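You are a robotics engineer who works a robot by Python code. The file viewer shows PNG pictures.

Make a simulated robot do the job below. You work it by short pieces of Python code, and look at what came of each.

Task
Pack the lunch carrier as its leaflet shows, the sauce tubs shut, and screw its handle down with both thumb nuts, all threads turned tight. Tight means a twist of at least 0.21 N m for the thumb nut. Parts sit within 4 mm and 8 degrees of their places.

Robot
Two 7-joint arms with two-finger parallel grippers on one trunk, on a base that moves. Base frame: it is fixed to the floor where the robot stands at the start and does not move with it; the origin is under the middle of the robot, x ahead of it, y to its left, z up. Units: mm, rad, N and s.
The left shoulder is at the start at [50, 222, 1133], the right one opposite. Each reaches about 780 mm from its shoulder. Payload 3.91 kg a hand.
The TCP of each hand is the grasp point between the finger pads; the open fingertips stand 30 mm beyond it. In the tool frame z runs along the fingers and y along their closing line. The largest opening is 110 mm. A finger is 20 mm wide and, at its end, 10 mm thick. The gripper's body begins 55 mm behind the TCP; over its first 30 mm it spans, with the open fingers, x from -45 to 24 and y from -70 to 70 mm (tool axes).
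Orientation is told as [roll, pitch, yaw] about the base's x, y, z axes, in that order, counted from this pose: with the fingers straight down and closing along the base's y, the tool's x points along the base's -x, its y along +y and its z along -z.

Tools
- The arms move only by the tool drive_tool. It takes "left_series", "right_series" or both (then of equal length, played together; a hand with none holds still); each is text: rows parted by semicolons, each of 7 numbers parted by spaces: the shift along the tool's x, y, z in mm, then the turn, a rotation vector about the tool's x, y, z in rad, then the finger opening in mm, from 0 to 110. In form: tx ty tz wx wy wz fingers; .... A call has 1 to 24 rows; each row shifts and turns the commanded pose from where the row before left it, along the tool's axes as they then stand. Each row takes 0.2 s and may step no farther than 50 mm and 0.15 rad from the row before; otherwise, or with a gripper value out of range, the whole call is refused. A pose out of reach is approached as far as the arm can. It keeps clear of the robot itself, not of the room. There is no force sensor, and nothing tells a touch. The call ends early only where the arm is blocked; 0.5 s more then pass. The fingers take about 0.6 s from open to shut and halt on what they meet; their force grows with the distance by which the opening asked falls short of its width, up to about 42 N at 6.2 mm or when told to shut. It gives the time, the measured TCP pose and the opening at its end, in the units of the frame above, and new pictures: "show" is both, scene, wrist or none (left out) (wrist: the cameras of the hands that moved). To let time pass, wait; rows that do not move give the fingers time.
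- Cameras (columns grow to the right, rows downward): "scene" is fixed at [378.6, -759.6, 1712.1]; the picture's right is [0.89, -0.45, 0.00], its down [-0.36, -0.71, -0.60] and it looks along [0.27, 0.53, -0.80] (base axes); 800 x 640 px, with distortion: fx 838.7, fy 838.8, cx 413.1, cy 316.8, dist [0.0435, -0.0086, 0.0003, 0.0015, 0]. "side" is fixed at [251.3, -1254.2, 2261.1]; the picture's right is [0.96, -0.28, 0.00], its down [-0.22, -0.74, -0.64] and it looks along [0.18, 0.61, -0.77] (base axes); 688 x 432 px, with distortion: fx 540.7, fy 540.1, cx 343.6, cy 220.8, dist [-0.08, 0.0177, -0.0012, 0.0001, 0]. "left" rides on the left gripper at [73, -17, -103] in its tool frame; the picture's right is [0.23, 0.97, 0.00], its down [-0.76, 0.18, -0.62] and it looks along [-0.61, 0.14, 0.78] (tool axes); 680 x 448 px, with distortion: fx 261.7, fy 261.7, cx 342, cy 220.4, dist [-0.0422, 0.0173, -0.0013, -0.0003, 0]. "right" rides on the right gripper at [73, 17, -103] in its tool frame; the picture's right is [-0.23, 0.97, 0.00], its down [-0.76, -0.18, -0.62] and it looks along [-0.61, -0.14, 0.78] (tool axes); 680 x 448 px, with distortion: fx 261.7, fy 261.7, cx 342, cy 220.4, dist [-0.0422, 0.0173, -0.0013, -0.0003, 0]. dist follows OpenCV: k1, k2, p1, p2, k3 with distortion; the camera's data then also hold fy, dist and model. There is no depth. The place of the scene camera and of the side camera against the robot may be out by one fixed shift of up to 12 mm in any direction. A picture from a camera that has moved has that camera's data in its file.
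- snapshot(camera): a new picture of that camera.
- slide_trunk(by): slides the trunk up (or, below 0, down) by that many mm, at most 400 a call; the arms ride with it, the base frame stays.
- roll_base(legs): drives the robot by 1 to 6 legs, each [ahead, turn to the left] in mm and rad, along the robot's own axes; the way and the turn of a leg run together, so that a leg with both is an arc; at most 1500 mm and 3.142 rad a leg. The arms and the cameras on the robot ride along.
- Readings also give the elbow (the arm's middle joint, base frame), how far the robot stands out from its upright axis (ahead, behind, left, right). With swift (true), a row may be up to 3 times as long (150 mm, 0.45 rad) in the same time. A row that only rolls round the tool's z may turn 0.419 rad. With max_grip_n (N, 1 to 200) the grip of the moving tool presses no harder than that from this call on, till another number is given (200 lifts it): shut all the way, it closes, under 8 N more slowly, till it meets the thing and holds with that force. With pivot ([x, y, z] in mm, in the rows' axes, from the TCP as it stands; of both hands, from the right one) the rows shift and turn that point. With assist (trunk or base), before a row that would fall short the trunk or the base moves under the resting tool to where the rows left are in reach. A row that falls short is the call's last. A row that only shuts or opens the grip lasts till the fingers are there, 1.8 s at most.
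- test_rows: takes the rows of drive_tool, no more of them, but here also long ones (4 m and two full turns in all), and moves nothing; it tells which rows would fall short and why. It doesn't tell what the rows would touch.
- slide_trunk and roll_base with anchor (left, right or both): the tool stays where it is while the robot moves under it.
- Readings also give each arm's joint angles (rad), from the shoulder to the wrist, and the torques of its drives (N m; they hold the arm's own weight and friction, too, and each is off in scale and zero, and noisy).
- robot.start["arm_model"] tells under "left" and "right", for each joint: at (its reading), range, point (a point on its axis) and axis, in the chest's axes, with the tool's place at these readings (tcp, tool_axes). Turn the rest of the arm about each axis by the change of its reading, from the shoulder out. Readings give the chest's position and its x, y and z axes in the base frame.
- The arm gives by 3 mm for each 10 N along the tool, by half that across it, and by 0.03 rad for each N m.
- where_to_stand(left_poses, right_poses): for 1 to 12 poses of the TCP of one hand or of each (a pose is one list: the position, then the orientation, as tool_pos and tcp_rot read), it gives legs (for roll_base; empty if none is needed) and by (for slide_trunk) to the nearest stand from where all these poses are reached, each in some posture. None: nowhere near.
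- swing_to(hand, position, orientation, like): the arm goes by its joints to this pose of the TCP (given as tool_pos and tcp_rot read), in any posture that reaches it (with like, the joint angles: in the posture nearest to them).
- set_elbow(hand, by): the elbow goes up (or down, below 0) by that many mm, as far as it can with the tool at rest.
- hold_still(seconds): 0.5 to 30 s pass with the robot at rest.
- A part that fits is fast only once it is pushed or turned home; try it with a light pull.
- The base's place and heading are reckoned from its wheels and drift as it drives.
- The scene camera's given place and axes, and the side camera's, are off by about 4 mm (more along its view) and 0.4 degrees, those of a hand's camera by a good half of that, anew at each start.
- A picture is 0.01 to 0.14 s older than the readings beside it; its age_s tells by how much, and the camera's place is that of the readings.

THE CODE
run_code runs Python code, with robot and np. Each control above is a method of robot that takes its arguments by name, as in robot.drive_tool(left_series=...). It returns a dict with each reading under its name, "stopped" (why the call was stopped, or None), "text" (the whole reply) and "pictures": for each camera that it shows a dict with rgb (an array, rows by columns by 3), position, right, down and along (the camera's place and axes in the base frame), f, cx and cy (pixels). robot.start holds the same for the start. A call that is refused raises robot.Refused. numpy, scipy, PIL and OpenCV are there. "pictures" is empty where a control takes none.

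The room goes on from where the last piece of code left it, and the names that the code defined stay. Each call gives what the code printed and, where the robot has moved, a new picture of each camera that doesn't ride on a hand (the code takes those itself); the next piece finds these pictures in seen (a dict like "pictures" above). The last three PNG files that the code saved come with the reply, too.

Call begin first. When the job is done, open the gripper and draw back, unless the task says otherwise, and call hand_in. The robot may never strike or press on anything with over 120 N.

Request:
begin()

```text
The code runs in /workdir/runs/start0.
time_s: 0.0
left_tool_pos: [388.7, 111.5, 1059.1]
left_tcp_rot: [0.001, -0.001, -0.002]
left_finger_gap: 109.9
left_joint angles: [1.532, 0.555, -1.124, 1.895, 1.682, -1.984, 1.356]
left_joint torques: [11.91, 0.07, 6.4, -1.33, -0.19, -0.03, -0.14]
left_elbow: [313.8, 361.4, 1131.0]
right_tool_pos: [327.1, -235.0, 1110.1]
right_tcp_rot: [-0.002, 0.001, -0.001]
right_finger_gap: 109.8
right_joint angles: [1.737, 1.028, -1.133, 2.108, -1.168, 2.011, -1.948]
right_joint torques: [7.31, -0.64, 4.38, -1.75, -0.03, 0.07, 0.02]
right_elbow: [214.3, -467.6, 1167.7]
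trunk travel left (down, up): [-375.0, 107.0]
robot x, y, heading: [3.4, 0.0, -0.0]
stands out: [433.0, 293.0, 432.0, 536.0]
chest position: [-0.4, -0.3, 1132.6]
chest axes: [[1.0, 0.0, 0.0], [0.0, 1.0, 0.0], [0.0, 0.0, 1.0]]
at 0 s; pictures: scene, side
```

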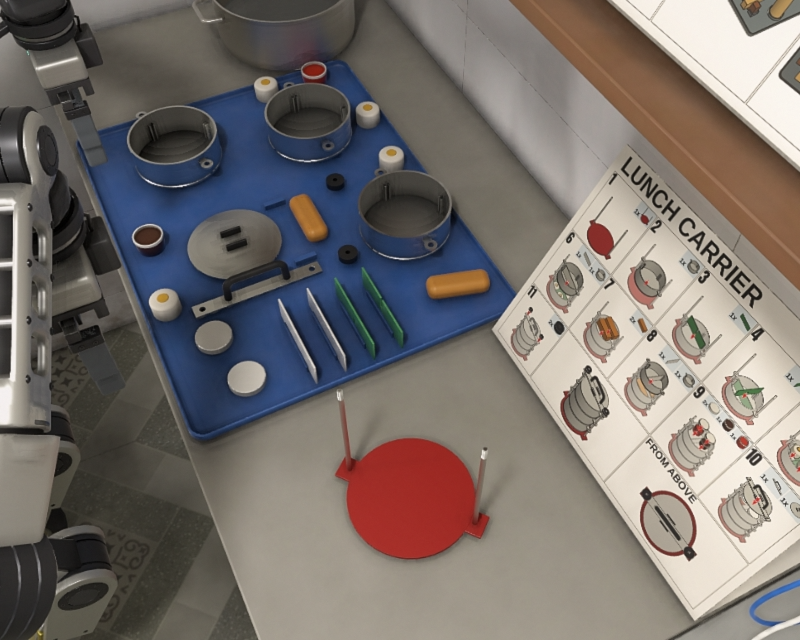

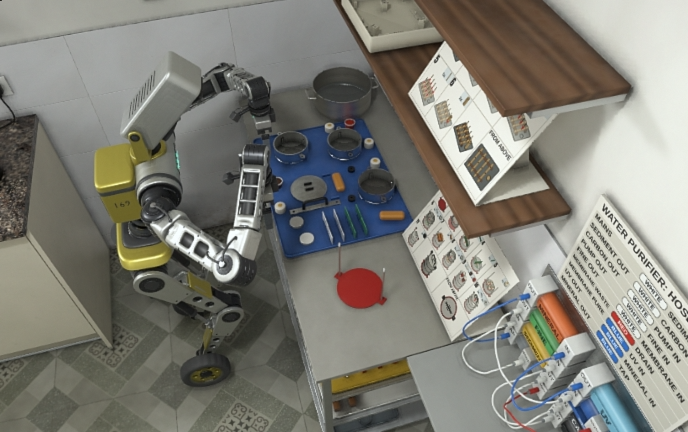

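```python
import numpy as np, cv2, json, os
from PIL import Image
print(robot.start.keys())
print(robot.start['arm_model'])
print(robot.start['text'])
for c in ['left','right']:
    r=robot.snapshot(camera=c)
    p=r['pictures'][c]
    print({k:v for k,v in p.items() if k!='rgb'})
    Image.fromarray(p['rgb']).save(c+'.png')
p=robot.start['pictures']['scene']
print({k:v for k,v in p.items() if k!='rgb'})
Image.fromarray(p['rgb'][130:630,480:800]).resize((960,1500),Image.LANCZOS).save('leaf.png')
print(os.listdir('.'))
```

```text
dict_keys(['stopped', 'text', 'time_s', 'left_tool_pos', 'left_tcp_rot', 'left_finger_gap', 'left_joint angles', 'left_joint torques', 'left_elbow', 'right_tool_pos', 'right_tcp_rot', 'right_finger_gap', 'right_joint angles', 'right_joint torques', 'right_elbow', 'trunk travel left (down, up)', 'robot x, y, heading', 'stands out', 'chest position', 'chest axes', 'pictures', 'arm_model'])
{'left': {'at': [1.53292, 0.55589, -1.12312, 1.89578, 1.68232, -1.98531, 1.35612], 'range': [[-1.15192, 2.96706], [-0.40143, 2.56563], [-2.56563, 2.56563], [0.03491, 2.51327], [-2.86234, 2.86234], [-2.00713, 2.00713], [-3.00197, 3.00197]], 'point': [[50.0, 157.8, 0.0], [50.0, 222.2, 0.0], [125.8, 269.3, -2.9], [312.5, 364.0, -1.3], [349.7, 286.7, 37.9], [387.8, 111.6, 116.8], [387.8, 111.5, 61.8]], 'axis': [[0.0, -1.0, 0.0], [0.0379, 0.0, 0.9993], [-0.8488, -0.5277, 0.0322], [0.1941, -0.3677, -0.9095], [-0.195, 0.8941, -0.4031], [-0.977, -0.213, 0.0001], [0.0, 0.0005, 1.0]], 'slides': [False, False, False, False, False, False, False], 'tcp': [387.8, 111.5, -73.2], 'tool_axes': [[-1.0, 0.0, 0.0], [0.0, 1.0, -0.0005], [0.0, -0.0005, -1.0]]}, 'right': {'at': [1.73713, 1.0273, -1.13237, 2.10888, -1.16832, 2.00992, -1.94831], 'range': [[-1.15192, 2.96706], [-0.40143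, 2.56563], [-2.56563, 2.56563], [0.03491, 2.51327], [-2.86234, 2.86234], [-2.00713, 2.00713], [-3.00197, 3.00197]], 'point': [[50.0, -157.8, 0.0], [50.0, -222.2, 0.0], [95.5, -298.7, 7.6], [215.6, -467.6, 36.4], [262.3, -400.0, 82.7], [327.9, -235.4, 166.1], [327.8, -235.3, 111.1]], 'axis': [[0.0, -1.0, 0.0], [0.1656, 0.0, -0.9862], [0.5099, -0.8559, 0.0856], [-0.5083, -0.2195, 0.8328], [0.3346, 0.8407, 0.4258], [-0.9292, 0.3695, 0.0006], [-0.0004, 0.0008, -1.0]], 'slides': [False, False, False, False, False, False, False], 'tcp': [327.8, -235.2, -23.9], 'tool_axes': [[-1.0, 0.0009, 0.0004], [0.0009, 1.0, 0.0008], [-0.0004, 0.0008, -1.0]]}}
time_s: 0.0
left_tool_pos: [388.7, 111.5, 1059.1]
left_tcp_rot: [0.001, -0.001, -0.002]
left_finger_gap: 109.9
left_joint angles: [1.532, 0.555, -1.124, 1.895, 1.682, -1.984, 1.356]
left_joint torques: [11.91, 0.07, 6.4, -1.33, -0.19, -0.03, -0.14]
left_elbow: [313.8, 361.4, 1131.0]
right_tool_pos: [327.1, -235.0, 1110.1]
right_tcp_rot: [-0.002, 0.001, -0.001]
right_finger_gap: 109.8
right_joint angles: [1.737, 1.028, -1.133, 2.108, -1.168, 2.011, -1.948]
right_joint torques: [7.31, -0.64, 4.38, -1.75, -0.03, 0.07, 0.02]
right_elbow: [214.3, -467.6, 1167.7]
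trunk travel left (down, up): [-375.0, 107.0]
robot x, y, heading: [3.4, 0.0, -0.0]
stands out: [433.0, 293.0, 432.0, 536.0]
chest position: [-0.4, -0.3, 1132.6]
chest axes: [[1.0, 0.0, 0.0], [0.0, 1.0, 0.0], [0.0, 0.0, 1.0]]
{'position': array([ 315.5,   94.3, 1162.7]), 'right': array([-0.2268,  0.9739, -0.0014]), 'down': array([0.7611, 0.1782, 0.6236]), 'along': array([ 0.6076,  0.1404, -0.7817]), 'f': 261.7, 'cx': 342.0, 'cy': 220.4, 'fy': 261.7, 'dist': array([-0.0422,  0.0173, -0.0013, -0.0003,  0.    ]), 'model': 'radial', 'age_s': 0.068}
{'position': array([ 255.2, -218. , 1212.2]), 'right': array([2.281e-01, 9.736e-01, 8.000e-04]), 'down': array([ 0.762 , -0.179 ,  0.6224]), 'along': array([ 0.6062, -0.1414, -0.7827]), 'f': 261.7, 'cx': 342.0, 'cy': 220.4, 'fy': 261.7, 'dist': array([-0.0422,  0.0173, -0.0013, -0.0003,  0.    ]), 'model': 'radial', 'age_s': 0.081}
{'position': array([ 378.6, -759.6, 1712.1]), 'right': array([ 0.8913, -0.4535,  0.    ]), 'down': array([-0.3636, -0.7147, -0.5975]), 'along': array([ 0.271 ,  0.5325, -0.8019]), 'f': 838.7, 'cx': 413.1, 'cy': 316.8, 'fy': 838.8, 'dist': array([ 0.0435, -0.0086,  0.0003,  0.0015,  0.    ]), 'model': 'radial', 'age_s': 0.079}
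['now.json', '.link', 'leaf.png', '.new', '.mark', '.shown', 'printed.txt', 'left.png', 'pics', 'right.png']
at 0 s; pictures: left.png, right.png, leaf.png
```

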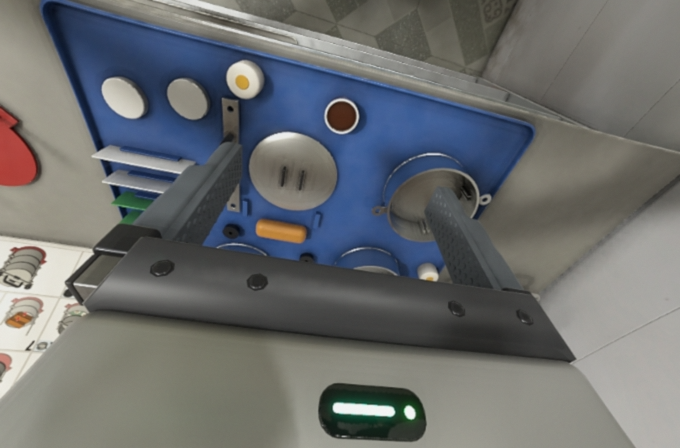

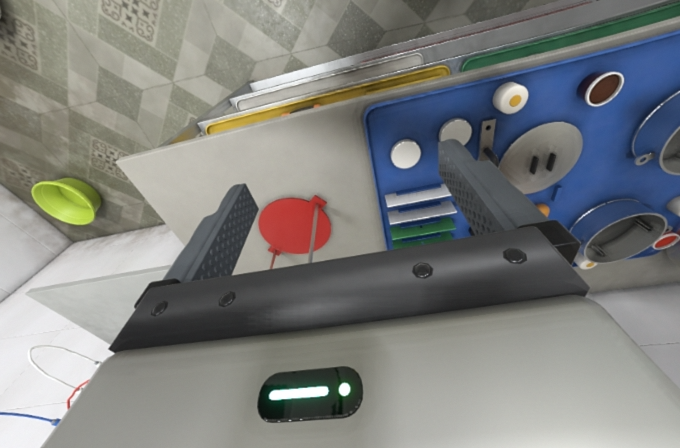

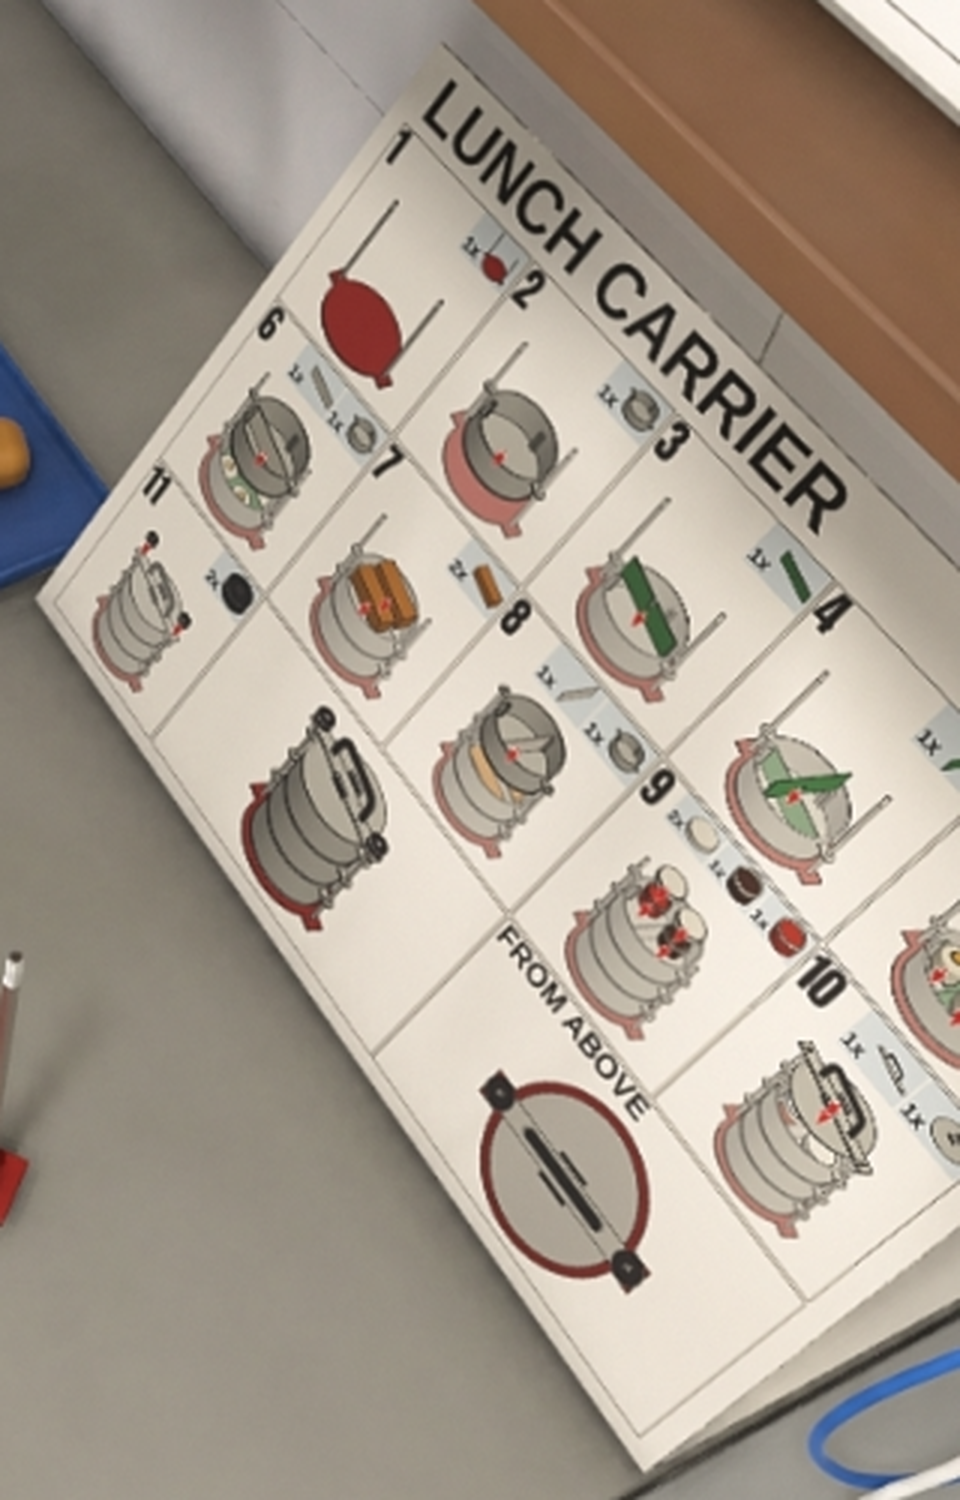

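```python
from scipy.spatial.transform import Rotation as Rot
def K(p): return np.array([[p['f'],0,p['cx']],[0,p.get('fy',p['f']),p['cy']],[0,0,1.]])
def camR(p):
    M=np.array([p['right'],p['down'],p['along']],float)
    u,s,vt=np.linalg.svd(M); return u@vt
def ray(p,uv):
    n=cv2.undistortPointsIter(np.array([[uv]],float),K(p),np.array(p['dist'],float),None,None,(3,50,1e-9))[0,0]
    d=camR(p).T@np.array([n[0],n[1],1.]); return np.array(p['position'],float),d/np.linalg.norm(d)
def onz(p,uv,z):
    o,d=ray(p,uv); return o+d*(z-o[2])/d[2]
def proj(p,X):
    X=np.atleast_2d(np.array(X,float))
    c=(X-np.array(p['position']))@camR(p).T
    uv,_=cv2.projectPoints(c,np.zeros(3),np.zeros(3),K(p),np.array(p['dist'],float))
    return uv.reshape(-1,2)
def tri(obs):
    A=np.zeros((3,3));b=np.zeros(3);rs=[]
    for p,uv in obs:
        o,d=ray(p,uv);M=np.eye(3)-np.outer(d,d);A+=M;b+=M@o;rs.append((o,M))
    X=np.linalg.solve(A,b)
    return X,[round(float(np.linalg.norm(M@(X-o))),1) for o,M in rs]
def crop(p,x0,y0,x1,y1,s,name,grid=None):
    im=p['rgb'] if isinstance(p,dict) else p
    c=cv2.resize(np.ascontiguousarray(im[y0:y1,x0:x1]),None,fx=s,fy=s,interpolation=cv2.INTER_CUBIC)
    if grid:
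        for x in range((x0//grid+1)*grid,x1,grid):
            X=int((x-x0+.5)*s); cv2.line(c,(X,0),(X,8),(255,255,0),1); cv2.putText(c,str(x),(X-12,20),0,0.4,(255,255,0),1)
        for y in range((y0//grid+1)*grid,y1,grid):
            Y=int((y-y0+.5)*s); cv2.line(c,(0,Y),(8,Y),(255,255,0),1); cv2.putText(c,str(y),(10,Y+4),0,0.4,(255,255,0),1)
    Image.fromarray(c).save(name); return c
np.set_printoptions(precision=2,suppress=True,linewidth=160)
S0=robot.start['pictures']['scene'];D0=robot.start['pictures']['side']
L0=robot.snapshot(camera='left')['pictures']['left'];R0=robot.snapshot(camera='right')['pictures']['right']
print('egg',tri([(S0,(163,297)),(L0,(242,82)),(R0,(515,100))]))
print('brown',tri([(S0,(148,235)),(L0,(341,116)),(R0,(603,90))]))
print('cap1',tri([(S0,(246,376)),(L0,(122,98)),(R0,(406,155))]))
print('cap2',tri([(S0,(213,335)),(L0,(187,98)),(R0,(455,132))]))
print('rod top',tri([(S0,(340,393)),(D0,(338,244))]),tri([(S0,(485,450)),(D0,(386,266))]))
print('base',tri([(S0,(412,497)),(D0,(360,289)),(R0,(295,226))]))
print('leaf', tri([(S0,(493,330)),(D0,(402,236))]),tri([(S0,(695,620)),(D0,(452,343))]),tri([(S0,(627,146)),(D0,(439,190))]))
crop(S0,60,40,530,450,3,'a.png',50)
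crop(D0,220,0,600,380,3,'b.png',50)
```

```text
egg (array([396.88,  -3.94, 837.51]), [3.8, 2.9, 4.3])
brown (array([410.67, 113.73, 834.64]), [4.4, 1.8, 5.2])
cap1 (array([ 452.65, -155.84,  819.87]), [2.5, 2.9, 2.5])
cap2 (array([435.1 , -76.92, 817.49]), [3.0, 3.2, 4.6])
rod top (array([ 502.05, -361.62, 1040.43]), [2.3, 2.3]) (array([ 600.82, -472.48, 1038.57]), [4.5, 4.5])
base (array([ 563.84, -386.79,  806.92]), [3.2, 3.5, 1.9])
leaf (array([ 750.36, -252.08,  851.39]), [0.4, 0.4]) (array([ 761.1 , -648.93,  824.74]), [0.6, 0.6]) (array([ 759.33, -397.71, 1247.24]), [17.0, 17.0])
at 0 s; pictures: a.png, b.png
```

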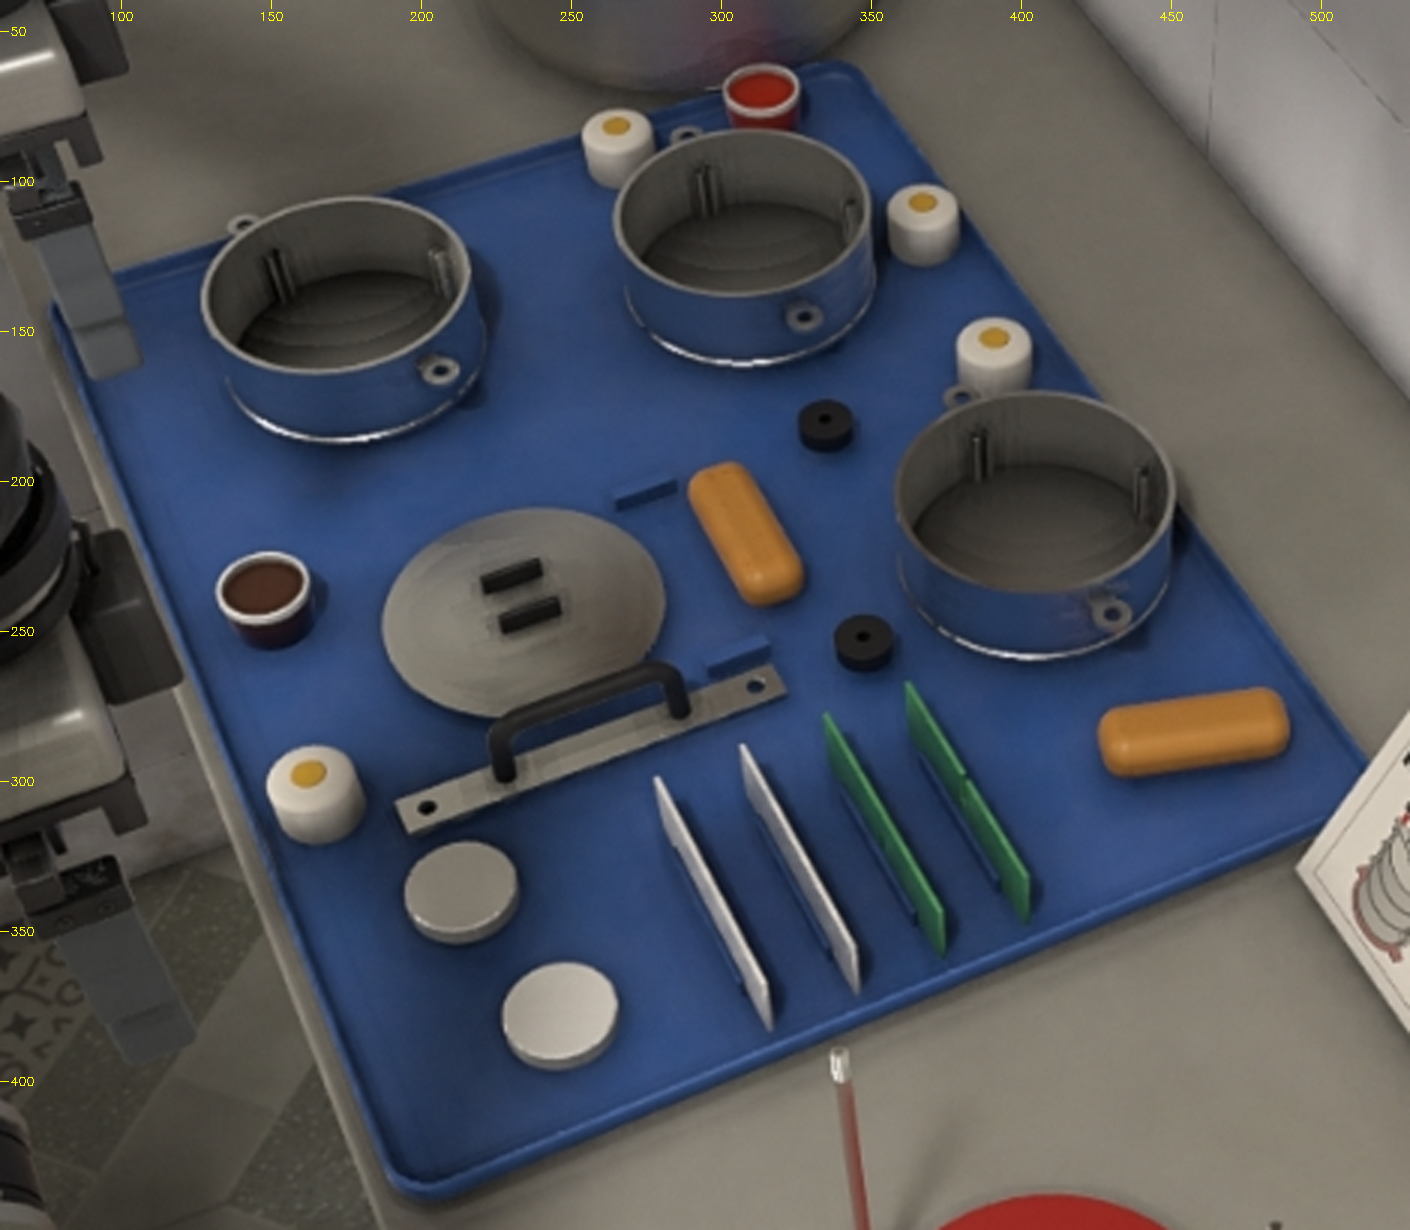

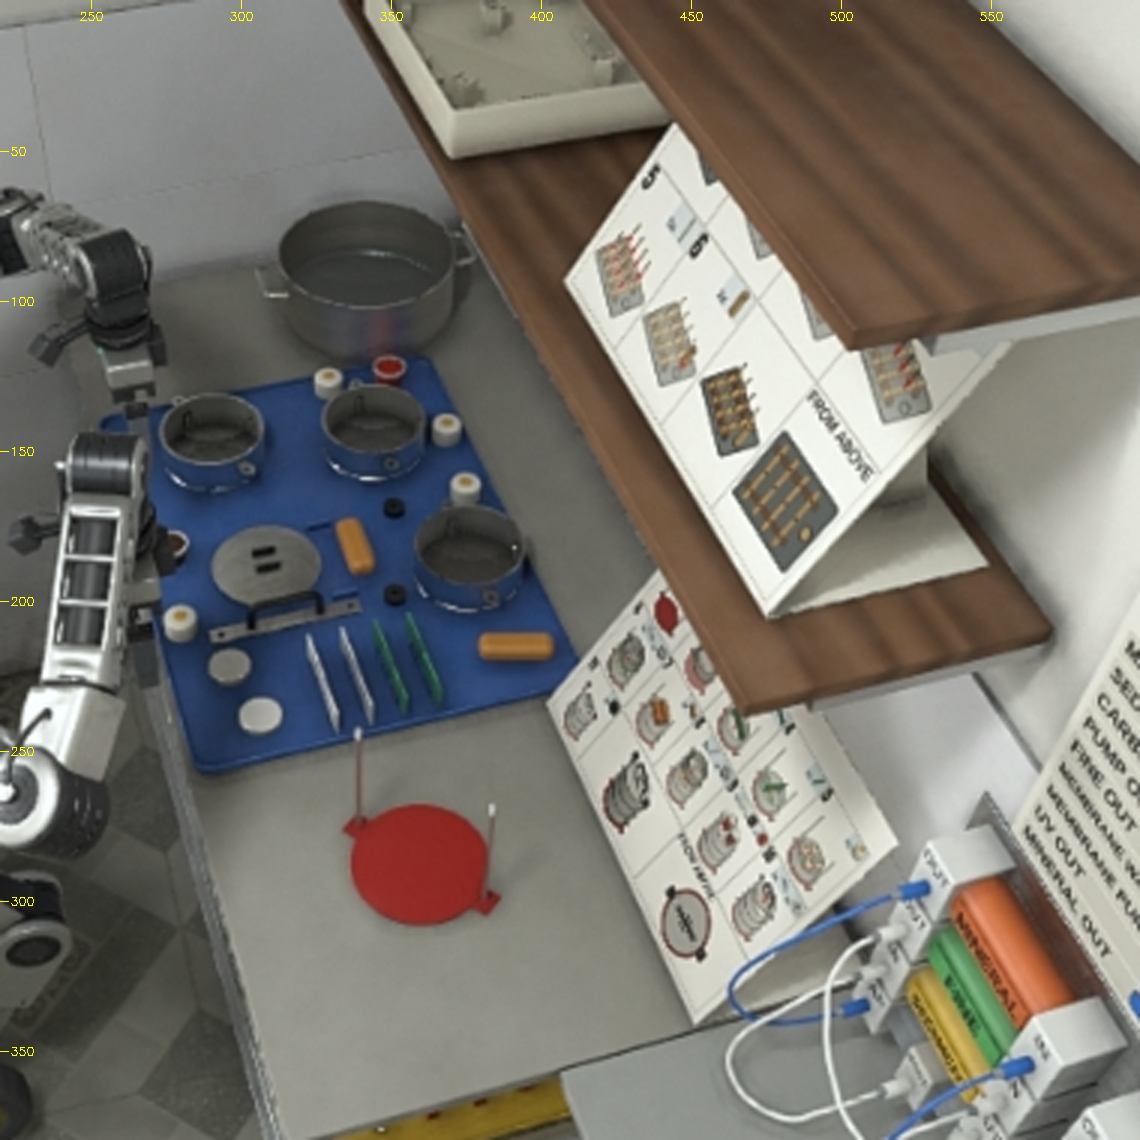

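```python
for z in [795,800,805,810]:
    print(z,onz(S0,(493,330),z),onz(S0,(695,620),z),onz(D0,(402,236),z),onz(D0,(452,341),z))
print('rod feet',onz(S0,(349,468),810),onz(S0,(476,522),810))
# rod heights
for foot,top in [((349,468),(340,392)),((476,522),(485,449))]:
    F=onz(S0,foot,810)
    zs=np.arange(900,1100,1.); e=[np.linalg.norm(proj(S0,[F[0],F[1],z])[0]-top) for z in zs]
    print(zs[np.argmin(e)],min(e))
# shelf front edge
for z in [1150,1200,1250,1300]:
    print(z,onz(S0,(510,0),z),onz(S0,(800,235),z),onz(D0,(335,0),z),onz(D0,(468,236),z))
A=onz(S0,(493,330),803);B=onz(S0,(695,620),803)
u=(B-A)/np.linalg.norm(B-A)
best=None
for t in np.arange(30,90,.5):
    v=np.cos(np.radians(t))*np.array([-u[1],u[0],0])+np.sin(np.radians(t))*np.array([0,0,1])
    for h in np.arange(200,450,1.):
        e=np.linalg.norm(proj(S0,A+v*h)[0]-(627,146))
        if best is None or e<best[0]: best=(e,t,h,v)
print(best,A,B,A+best[3]*best[2])
LA,Lu,Lv,Lh,Lw=A,u,best[3],best[2],np.linalg.norm(B-A)
def rect(p,O,u,v,w,h,s):
    a,b=np.meshgrid(np.arange(int(w*s))/s,np.arange(int(h*s))/s)
    X=O+a[...,None]*u+b[...,None]*v
    uv=proj(p,X.reshape(-1,3)).reshape(*a.shape,2).astype(np.float32)
    return cv2.remap(p['rgb'],uv[...,0],uv[...,1],cv2.INTER_CUBIC)
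Image.fromarray(rect(S0,LA+Lv*Lh,Lu,-Lv,Lw,Lh,4)).save('a.png')
```

```text
795 [ 774.36 -219.12  795.  ] [ 773.26 -645.39  795.  ] [ 770.65 -211.69  795.  ] [ 774.94 -630.05  795.  ]
800 [ 772.21 -222.07  800.  ] [ 771.11 -646.01  800.  ] [ 768.88 -215.24  800.  ] [ 773.16 -632.18  800.  ]
805 [ 770.05 -225.02  805.  ] [ 768.96 -646.63  805.  ] [ 767.11 -218.8   805.  ] [ 771.37 -634.3   805.  ]
810 [ 767.89 -227.96  810.  ] [ 766.8  -647.26  810.  ] [ 765.34 -222.35  810.  ] [ 769.59 -636.43  810.  ]
rod feet [ 514.96 -324.61  810.  ] [ 615.51 -450.79  810.  ]
980.0 1.1968308202875115
984.0 1.6917084977642538
1150 [ 874.38  -31.03 1150.  ] [ 916.97 -461.51 1150.  ] [ 815.34  770.16 1150.  ] [ 811.  -513.7 1150. ]
1200 [ 830.28  -95.83 1200.  ] [ 869.08 -488.03 1200.  ] [ 789.96  679.06 1200.  ] [ 785.81 -547.02 1200.  ]
1250 [ 786.18 -160.64 1250.  ] [ 821.19 -514.54 1250.  ] [ 764.58  587.96 1250.  ] [ 760.62 -580.35 1250.  ]
1300 [ 742.08 -225.45 1300.  ] [ 773.3  -541.06 1300.  ] [ 739.19  496.87 1300.  ] [ 735.44 -613.67 1300.  ]
(np.float64(0.4338999740812358), np.float64(60.0), np.float64(302.0), array([ 0.5 , -0.  ,  0.87])) [ 770.91 -223.84  803.  ] [ 769.82 -646.38  803.  ] [ 921.91 -224.23 1064.54]
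at 0 s; pictures: a.png
```

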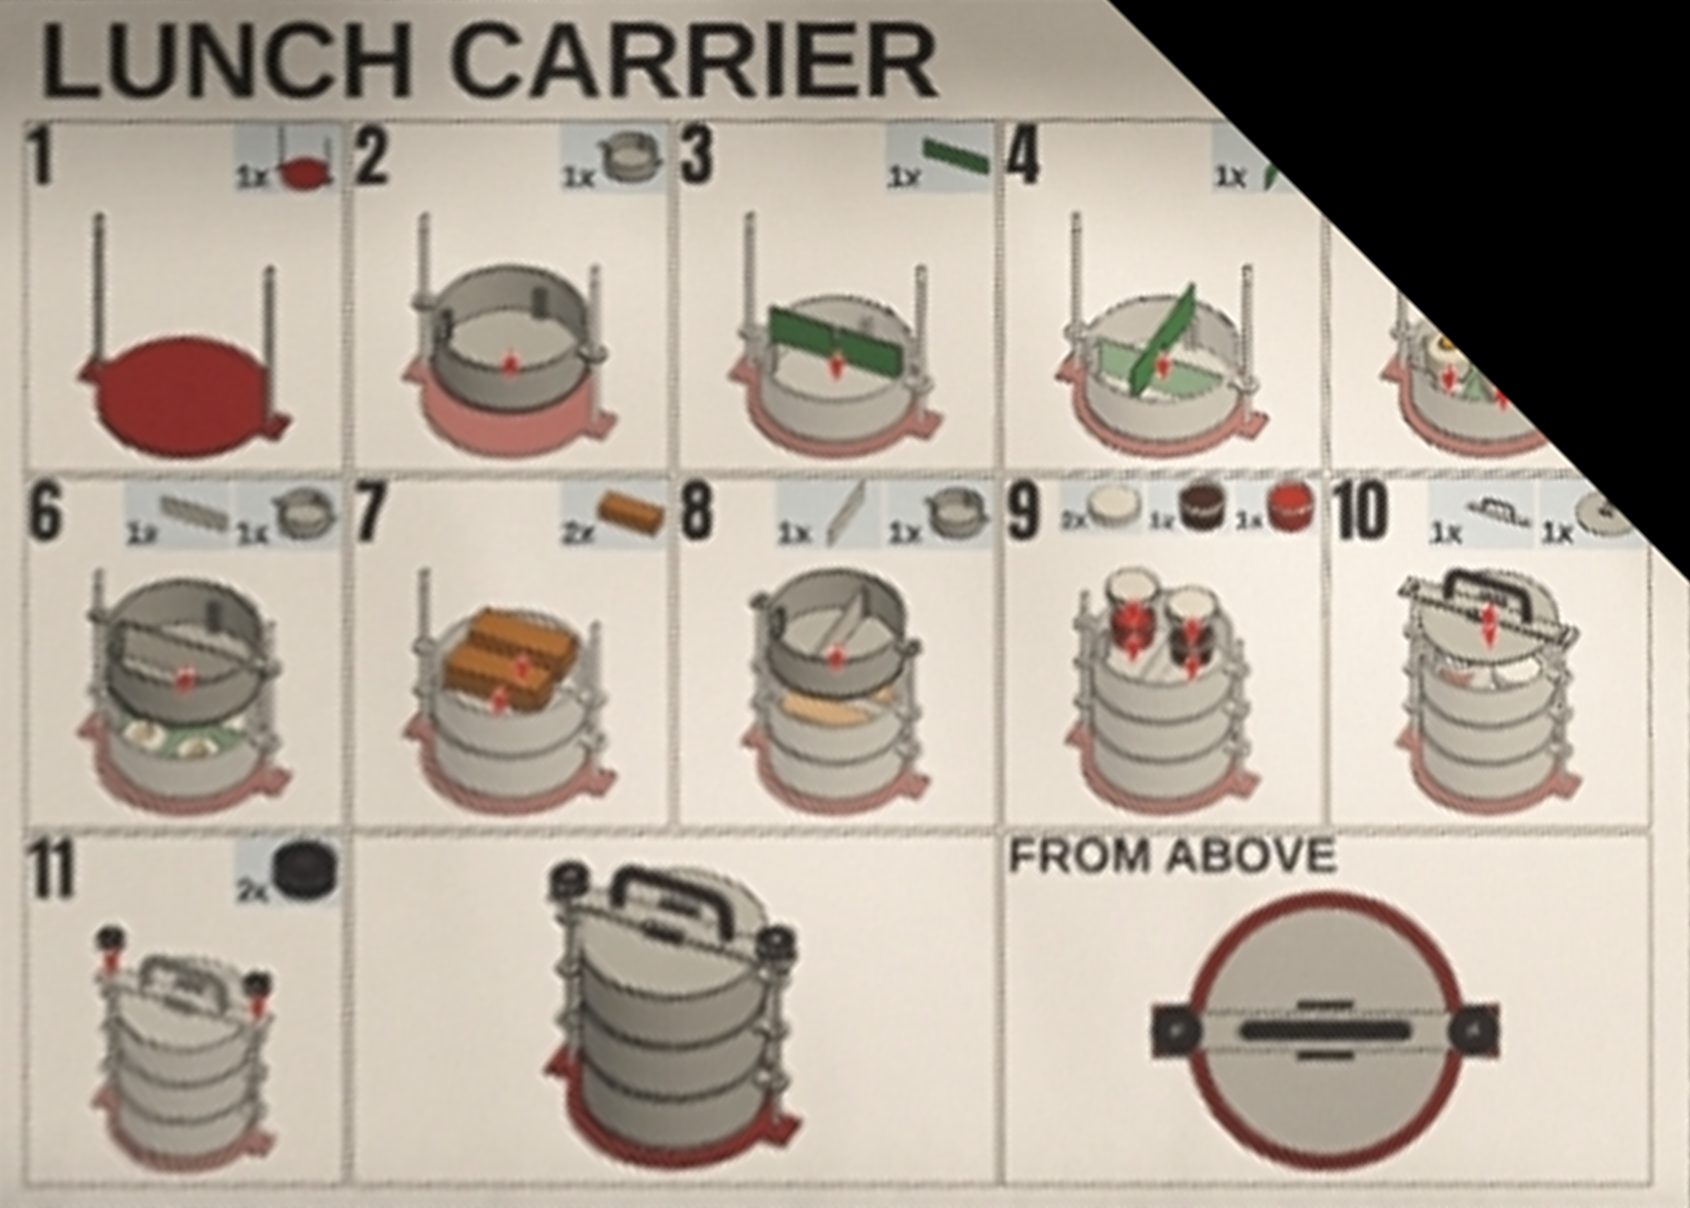

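```python
import time
RB=np.diag([-1.,1,-1])
def rpy2R(r): return Rot.from_euler('xyz',r).as_matrix()@RB
def R2rpy(R): return Rot.from_matrix(R@RB.T).as_euler('xyz')
def Rd(yaw=0,pitch=0,roll=0): return rpy2R(np.radians([roll,pitch,yaw]))
last=dict(robot.start)
def meas(h,r=None):
    r=r or last
    return np.array(r[h+'_tool_pos'],float),rpy2R(r[h+'_tcp_rot'])
cmd={h:list(meas(h)) for h in ['left','right']}
grip={'left':110.,'right':110.}
def upd(r):
    for k,v in r.items():
        if k!='pictures': last[k]=v
    return r
def mkrows(p0,R0,p1,R1,g0,g1,step=40,rstep=0.13,nmin=1):
    rv=Rot.from_matrix(R0.T@R1).as_rotvec()
    n=int(max(nmin,np.ceil(np.linalg.norm(p1-p0)/step),np.ceil(np.linalg.norm(rv)/rstep)))
    rows=[];R=R0.copy()
    for i in range(n):
        t=R.T@((p1-p0)/n); rows.append([*t,*(rv/n),g0+(g1-g0)*(i+1)/n]); R=R@Rot.from_rotvec(rv/n).as_matrix()
    return rows
def fmt(rows): return '; '.join(' '.join('%.5f'%x for x in r) for r in rows)
def stat(h):
    p,R=meas(h)
    print(h,'t=%.0f'%last['time_s'],'pos',p,'rpy',np.degrees(R2rpy(R)),'gap',last[h+'_finger_gap'],'err',p-cmd[h][0],'rerr',np.degrees(Rot.from_matrix(R@cmd[h][1].T).as_rotvec()),'q',np.array(last[h+'_joint angles']),last['stopped'] or '')
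def test(h,p,R):
    rows=mkrows(cmd[h][0],cmd[h][1],np.array(p,float),R,grip[h],grip[h],step=100,rstep=.3)
    print(robot.test_rows(**{h+'_series':fmt(rows)})['text'])
print(robot.where_to_stand(right_poses=[[615,-451,1040,0,0,0],[515,-325,1040,0,0,0],[565,-388,830,0,0,0],[720,-130,820,0,0,0]])['text'])
test('right',[600,-420,1120],Rd(0,-45))
for n,uv,z in [('t1',(172,132),855),('t2',(307,109),855),('t3',(405,203),855),('red',(313,70),835),('e1',(265,82),835),('e2',(367,107),835),('e3',(391,153),835),('nut1',(335,179),815),('nut2',(348,252),815),('roll1',(308,215),825),('roll2',(458,281),825),('lid',(234,243),815),('g2',(381,300),840),('w1',(297,333),840)]:
    print(n,onz(S0,uv,z))
print('table edge',onz(S0,(190,440),800),onz(S0,(258,640),800))
```

```text
legs: [[0.0, -1.571], [150.0, 0.0], [0.0, 2.618]]
by: 0.0
every row is in reach
t1 [500.63 287.02 855.  ]
t2 [703.85 244.35 855.  ]
t3 [749.14  -6.03 855.  ]
red [758.52 354.44 835.  ]
e1 [676.09 361.02 835.  ]
e2 [798.81 228.95 835.  ]
e3 [786.05 115.54 835.  ]
nut1 [694.32 122.42 815.  ]
nut2 [651.48 -20.17 815.  ]
roll1 [626.01  62.5  825.  ]
roll2 [ 760.44 -144.04  825.  ]
lid [513.67  68.82 815.  ]
g2 [ 648.14 -136.71  840.  ]
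w1 [ 529.35 -136.17  840.  ]
table edge [ 359.42 -197.38  800.  ] [ 350.29 -456.4   800.  ]
at 0 s; pictures: scene, side
```

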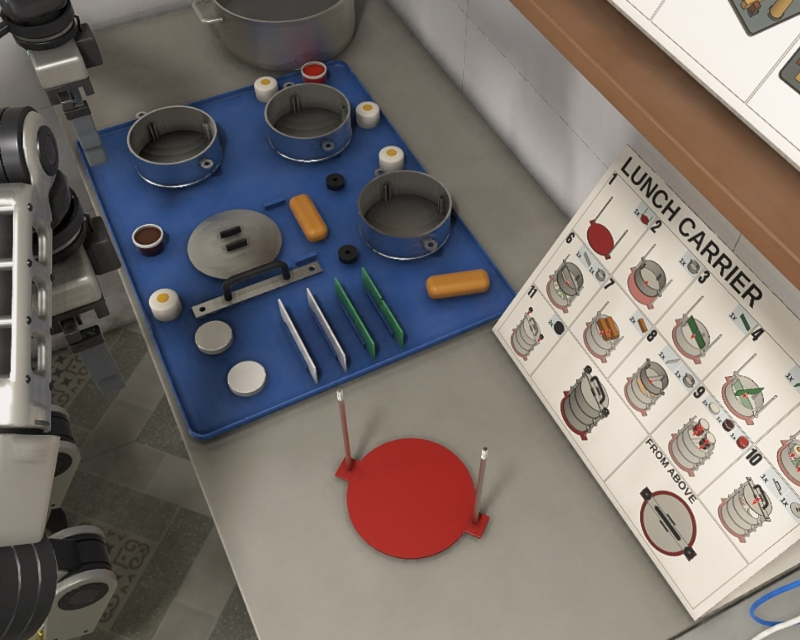

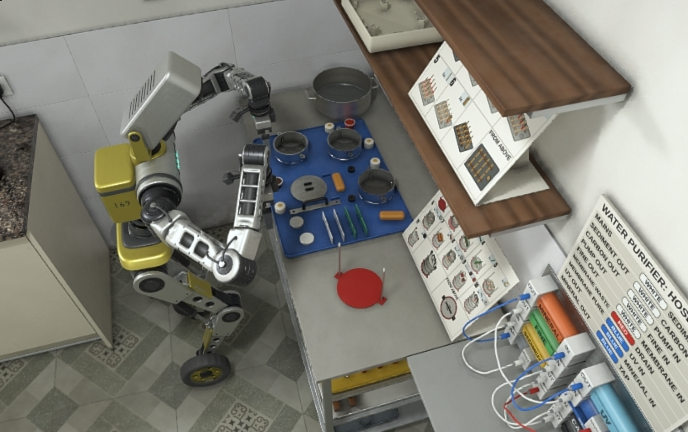

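```python
crop(D0,0,20,360,432,3,'a.png',50)
print(tri([(S0,(80,592)),(D0,(229,320))]))
for z in [80,100]:
    print(z,onz(D0,(203,374),z),onz(D0,(231,365),z),onz(D0,(181,378),z))
print('cab',onz(D0,(114,337),0),onz(D0,(0,360),0),onz(D0,(28,237),880),onz(D0,(37,117),880))
print('table',onz(D0,(316,380),800),onz(D0,(405,352),800),onz(D0,(270,90),800),onz(D0,(330,432),400))
print('wall',onz(D0,(100,232),0))
```

```text
(array([ 117.33, -127.1 ,  395.17]), [0.8, 0.8])
80 [ -54.84 -168.29   80.  ] [  68.12 -160.08   80.  ] [-148.58 -160.82   80.  ]
100 [ -52.03 -178.25  100.  ] [  69.8  -170.11  100.  ] [-144.91 -170.84  100.  ]
cab [-447.51  169.53    0.  ] [-973.32  191.41    0.  ] [-448.49   73.76  880.  ] [-465.21  725.58  880.  ]
table [ 353.58 -634.3   800.  ] [ 626.19 -624.91  800.  ] [497.94 720.3  800.  ] [ 379.22 -660.18  400.  ]
wall [-505.03  842.15    0.  ]
at 0 s; pictures: a.png
```

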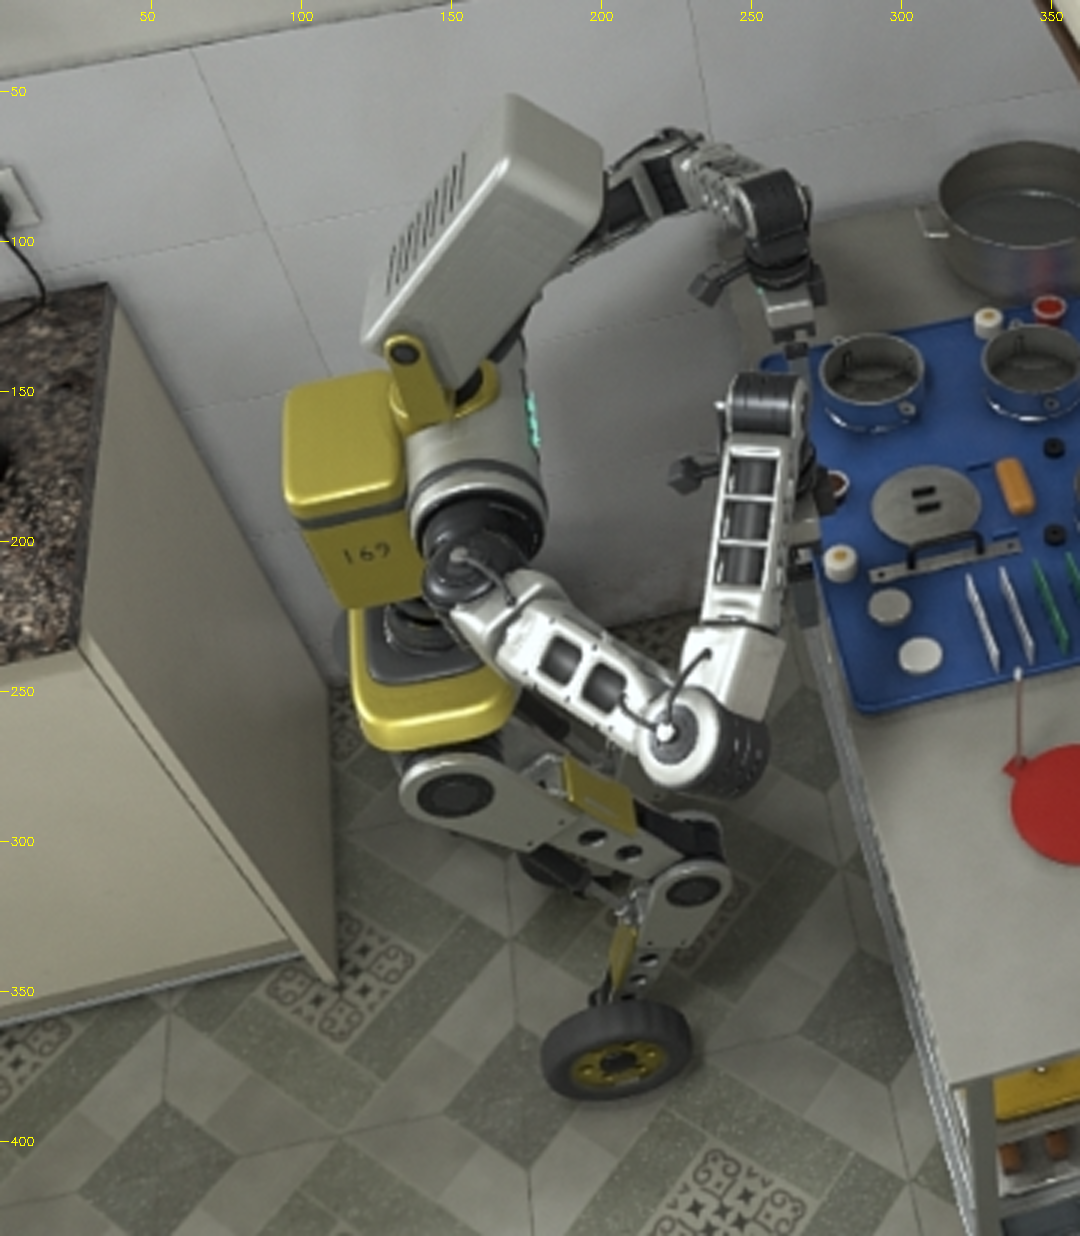

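```python
r=upd(robot.slide_trunk(by=40)); print(r['text'])
r=upd(robot.roll_base(legs=[[0,-1.0]])); print(r['text'])
```

```text
time_s: 1.1
left_tool_pos: [387.9, 112.5, 1097.9]
left_tcp_rot: [0.001, -0.001, -0.002]
left_finger_gap: 109.9
left_joint angles: [1.527, 0.559, -1.126, 1.899, 1.677, -1.981, 1.356]
left_joint torques: [12.31, -0.3, 6.74, -1.7, -0.05, -0.12, -0.16]
left_elbow: [311.1, 367.1, 1169.8]
right_tool_pos: [328.4, -236.0, 1148.7]
right_tcp_rot: [-0.002, 0.003, -0.001]
right_finger_gap: 109.8
right_joint angles: [1.724, 1.028, -1.124, 2.114, -1.175, 2.011, -1.948]
right_joint torques: [7.76, -0.9, 4.89, -1.74, 0.07, 0.16, 0.05]
right_elbow: [216.2, -469.3, 1209.4]
trunk travel left (down, up): [-415.0, 67.0]
robot x, y, heading: [3.4, 0.0, -0.0]
stands out: [433.0, 293.0, 432.0, 536.0]
chest position: [0.5, -1.1, 1174.1]
chest axes: [[1.0, 0.0, -0.0003], [0.0, 1.0, 0.0], [0.0003, 0.0, 1.0]]
time_s: 4.1
left_tool_pos: [299.6, -270.9, 1099.3]
left_tcp_rot: [0.0, 0.0, -1.014]
left_finger_gap: 109.9
left_joint angles: [1.529, 0.555, -1.124, 1.899, 1.679, -1.983, 1.358]
left_joint torques: [10.87, 0.86, 6.94, -0.97, -0.15, 0.04, -0.17]
left_elbow: [475.8, -71.1, 1174.0]
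right_tool_pos: [-26.2, -402.7, 1148.1]
right_tcp_rot: [0.002, 0.0, -1.015]
right_finger_gap: 109.8
right_joint angles: [1.724, 1.028, -1.122, 2.114, -1.173, 2.011, -1.948]
right_joint torques: [7.56, -0.93, 4.45, -1.91, -0.04, 0.1, 0.06]
right_elbow: [-285.4, -428.3, 1211.7]
trunk travel left (down, up): [-416.0, 66.0]
robot x, y, heading: [3.8, -3.1, -1.014]
stands out: [433.0, 293.0, 432.0, 536.0]
chest position: [0.4, -1.0, 1174.0]
chest axes: [[0.5284, -0.849, 0.0], [0.849, 0.5284, -0.0001], [0.0001, 0.0001, 1.0]]
at 4 s; pictures: scene, side
```

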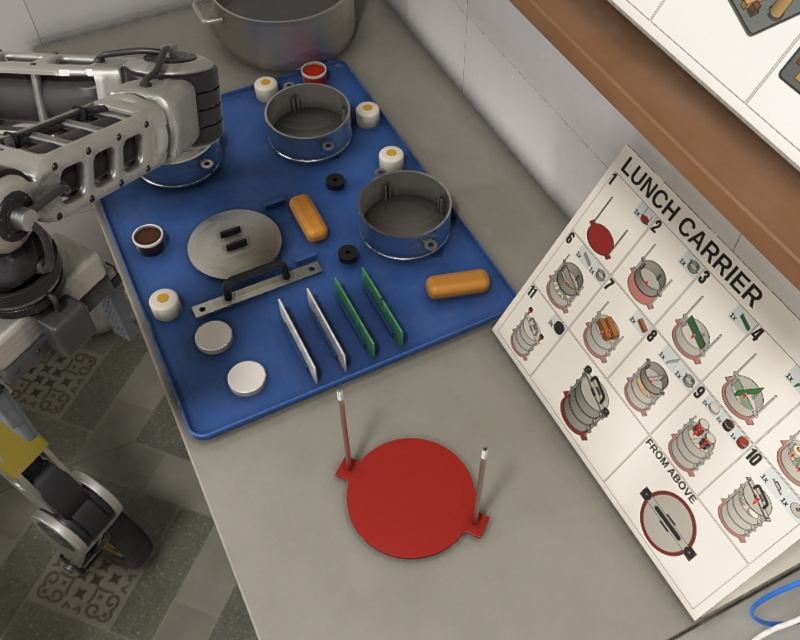

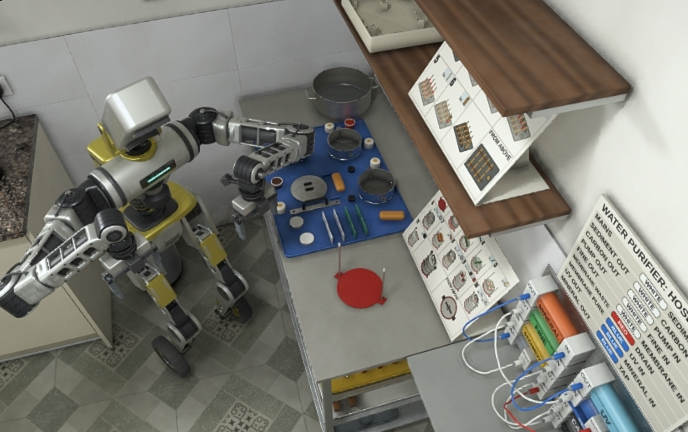

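```python
S=seen['scene'];D=seen['side']
print('lwheel',tri([(S,(125,543)),(D,(240,308))]),onz(S,(153,550),100),onz(D,(172,355),100))
print('knee',tri([(S,(85,520)),(D,(225,280))]))
crop(D,80,160,330,400,4,'a.png',20)
crop(S,0,380,260,640,4,'b.png',20)
```

```text
lwheel (array([167.1 ,  23.92, 206.82]), [9.3, 9.3]) [204.68  32.31 100.  ] [-171.4   -53.03  100.  ]
knee (array([ 165.37, -105.84,  600.35]), [28.0, 28.0])
at 4 s; pictures: a.png, b.png
```

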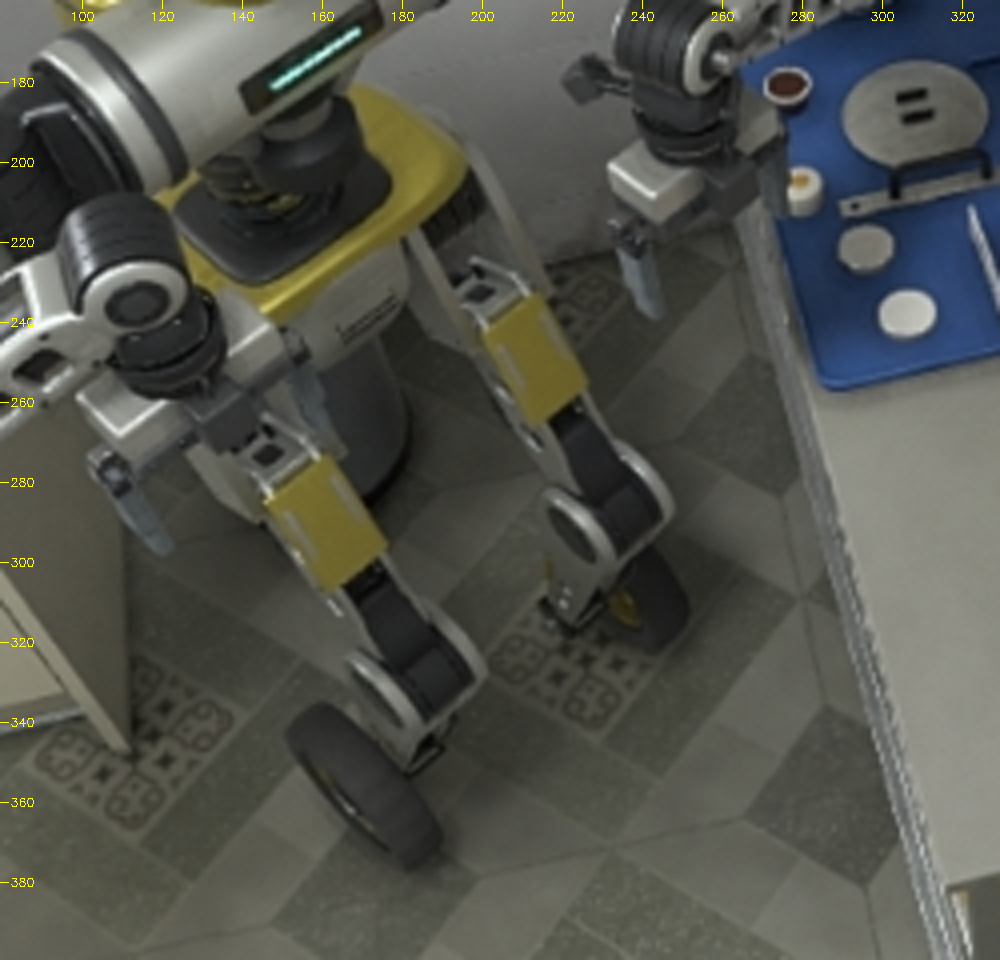

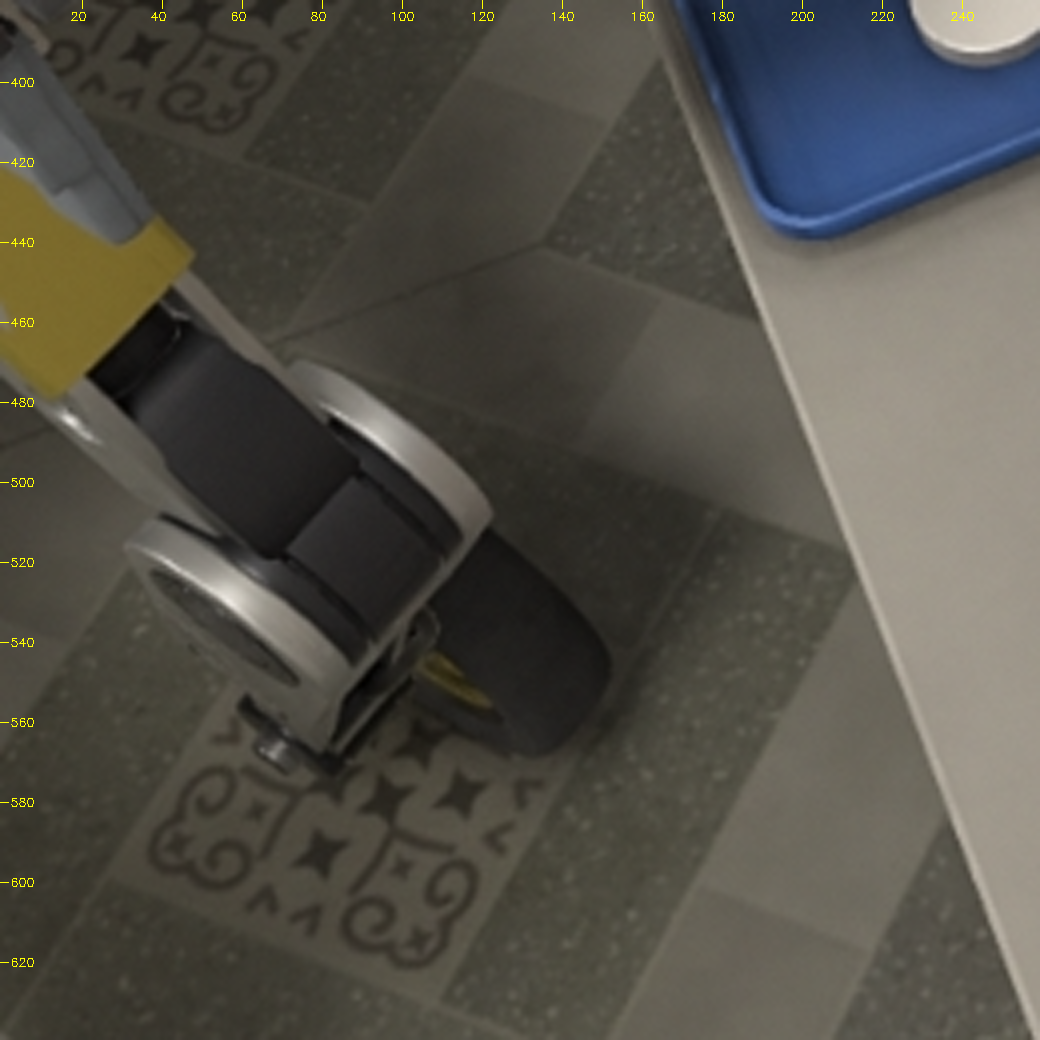

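```python
r=upd(robot.roll_base(legs=[[0,0.17],[138,0],[0,-0.17]])); print(r['text'])
for h in cmd: cmd[h]=list(meas(h))
```

```text
time_s: 10.6
left_tool_pos: [419.2, -303.9, 1098.8]
left_tcp_rot: [-0.001, 0.0, -0.842]
left_finger_gap: 109.9
left_joint angles: [1.529, 0.557, -1.124, 1.901, 1.679, -1.983, 1.36]
left_joint torques: [11.73, -0.02, 6.26, -1.46, -0.16, -0.07, -0.13]
left_elbow: [558.5, -79.0, 1171.7]
right_tool_pos: [120.4, -491.2, 1148.0]
right_tcp_rot: [0.0, 0.001, -0.843]
right_finger_gap: 109.8
right_joint angles: [1.724, 1.028, -1.122, 2.114, -1.173, 2.011, -1.946]
right_joint torques: [7.44, -0.52, 4.41, -1.66, -0.04, 0.04, 0.0]
right_elbow: [-125.0, -561.5, 1209.6]
trunk travel left (down, up): [-416.0, 66.0]
robot x, y, heading: [77.9, -90.0, -0.842]
stands out: [432.0, 293.0, 432.0, 536.0]
chest position: [78.5, -90.0, 1174.6]
chest axes: [[0.6664, -0.7456, 0.0], [0.7456, 0.6664, 0.0], [0.0, 0.0, 1.0]]
stopped in leg 2: the robot was blocked (the scanner: something stands in the base's way); the commanded pose is now the measured one
at 11 s; pictures: scene, side
```

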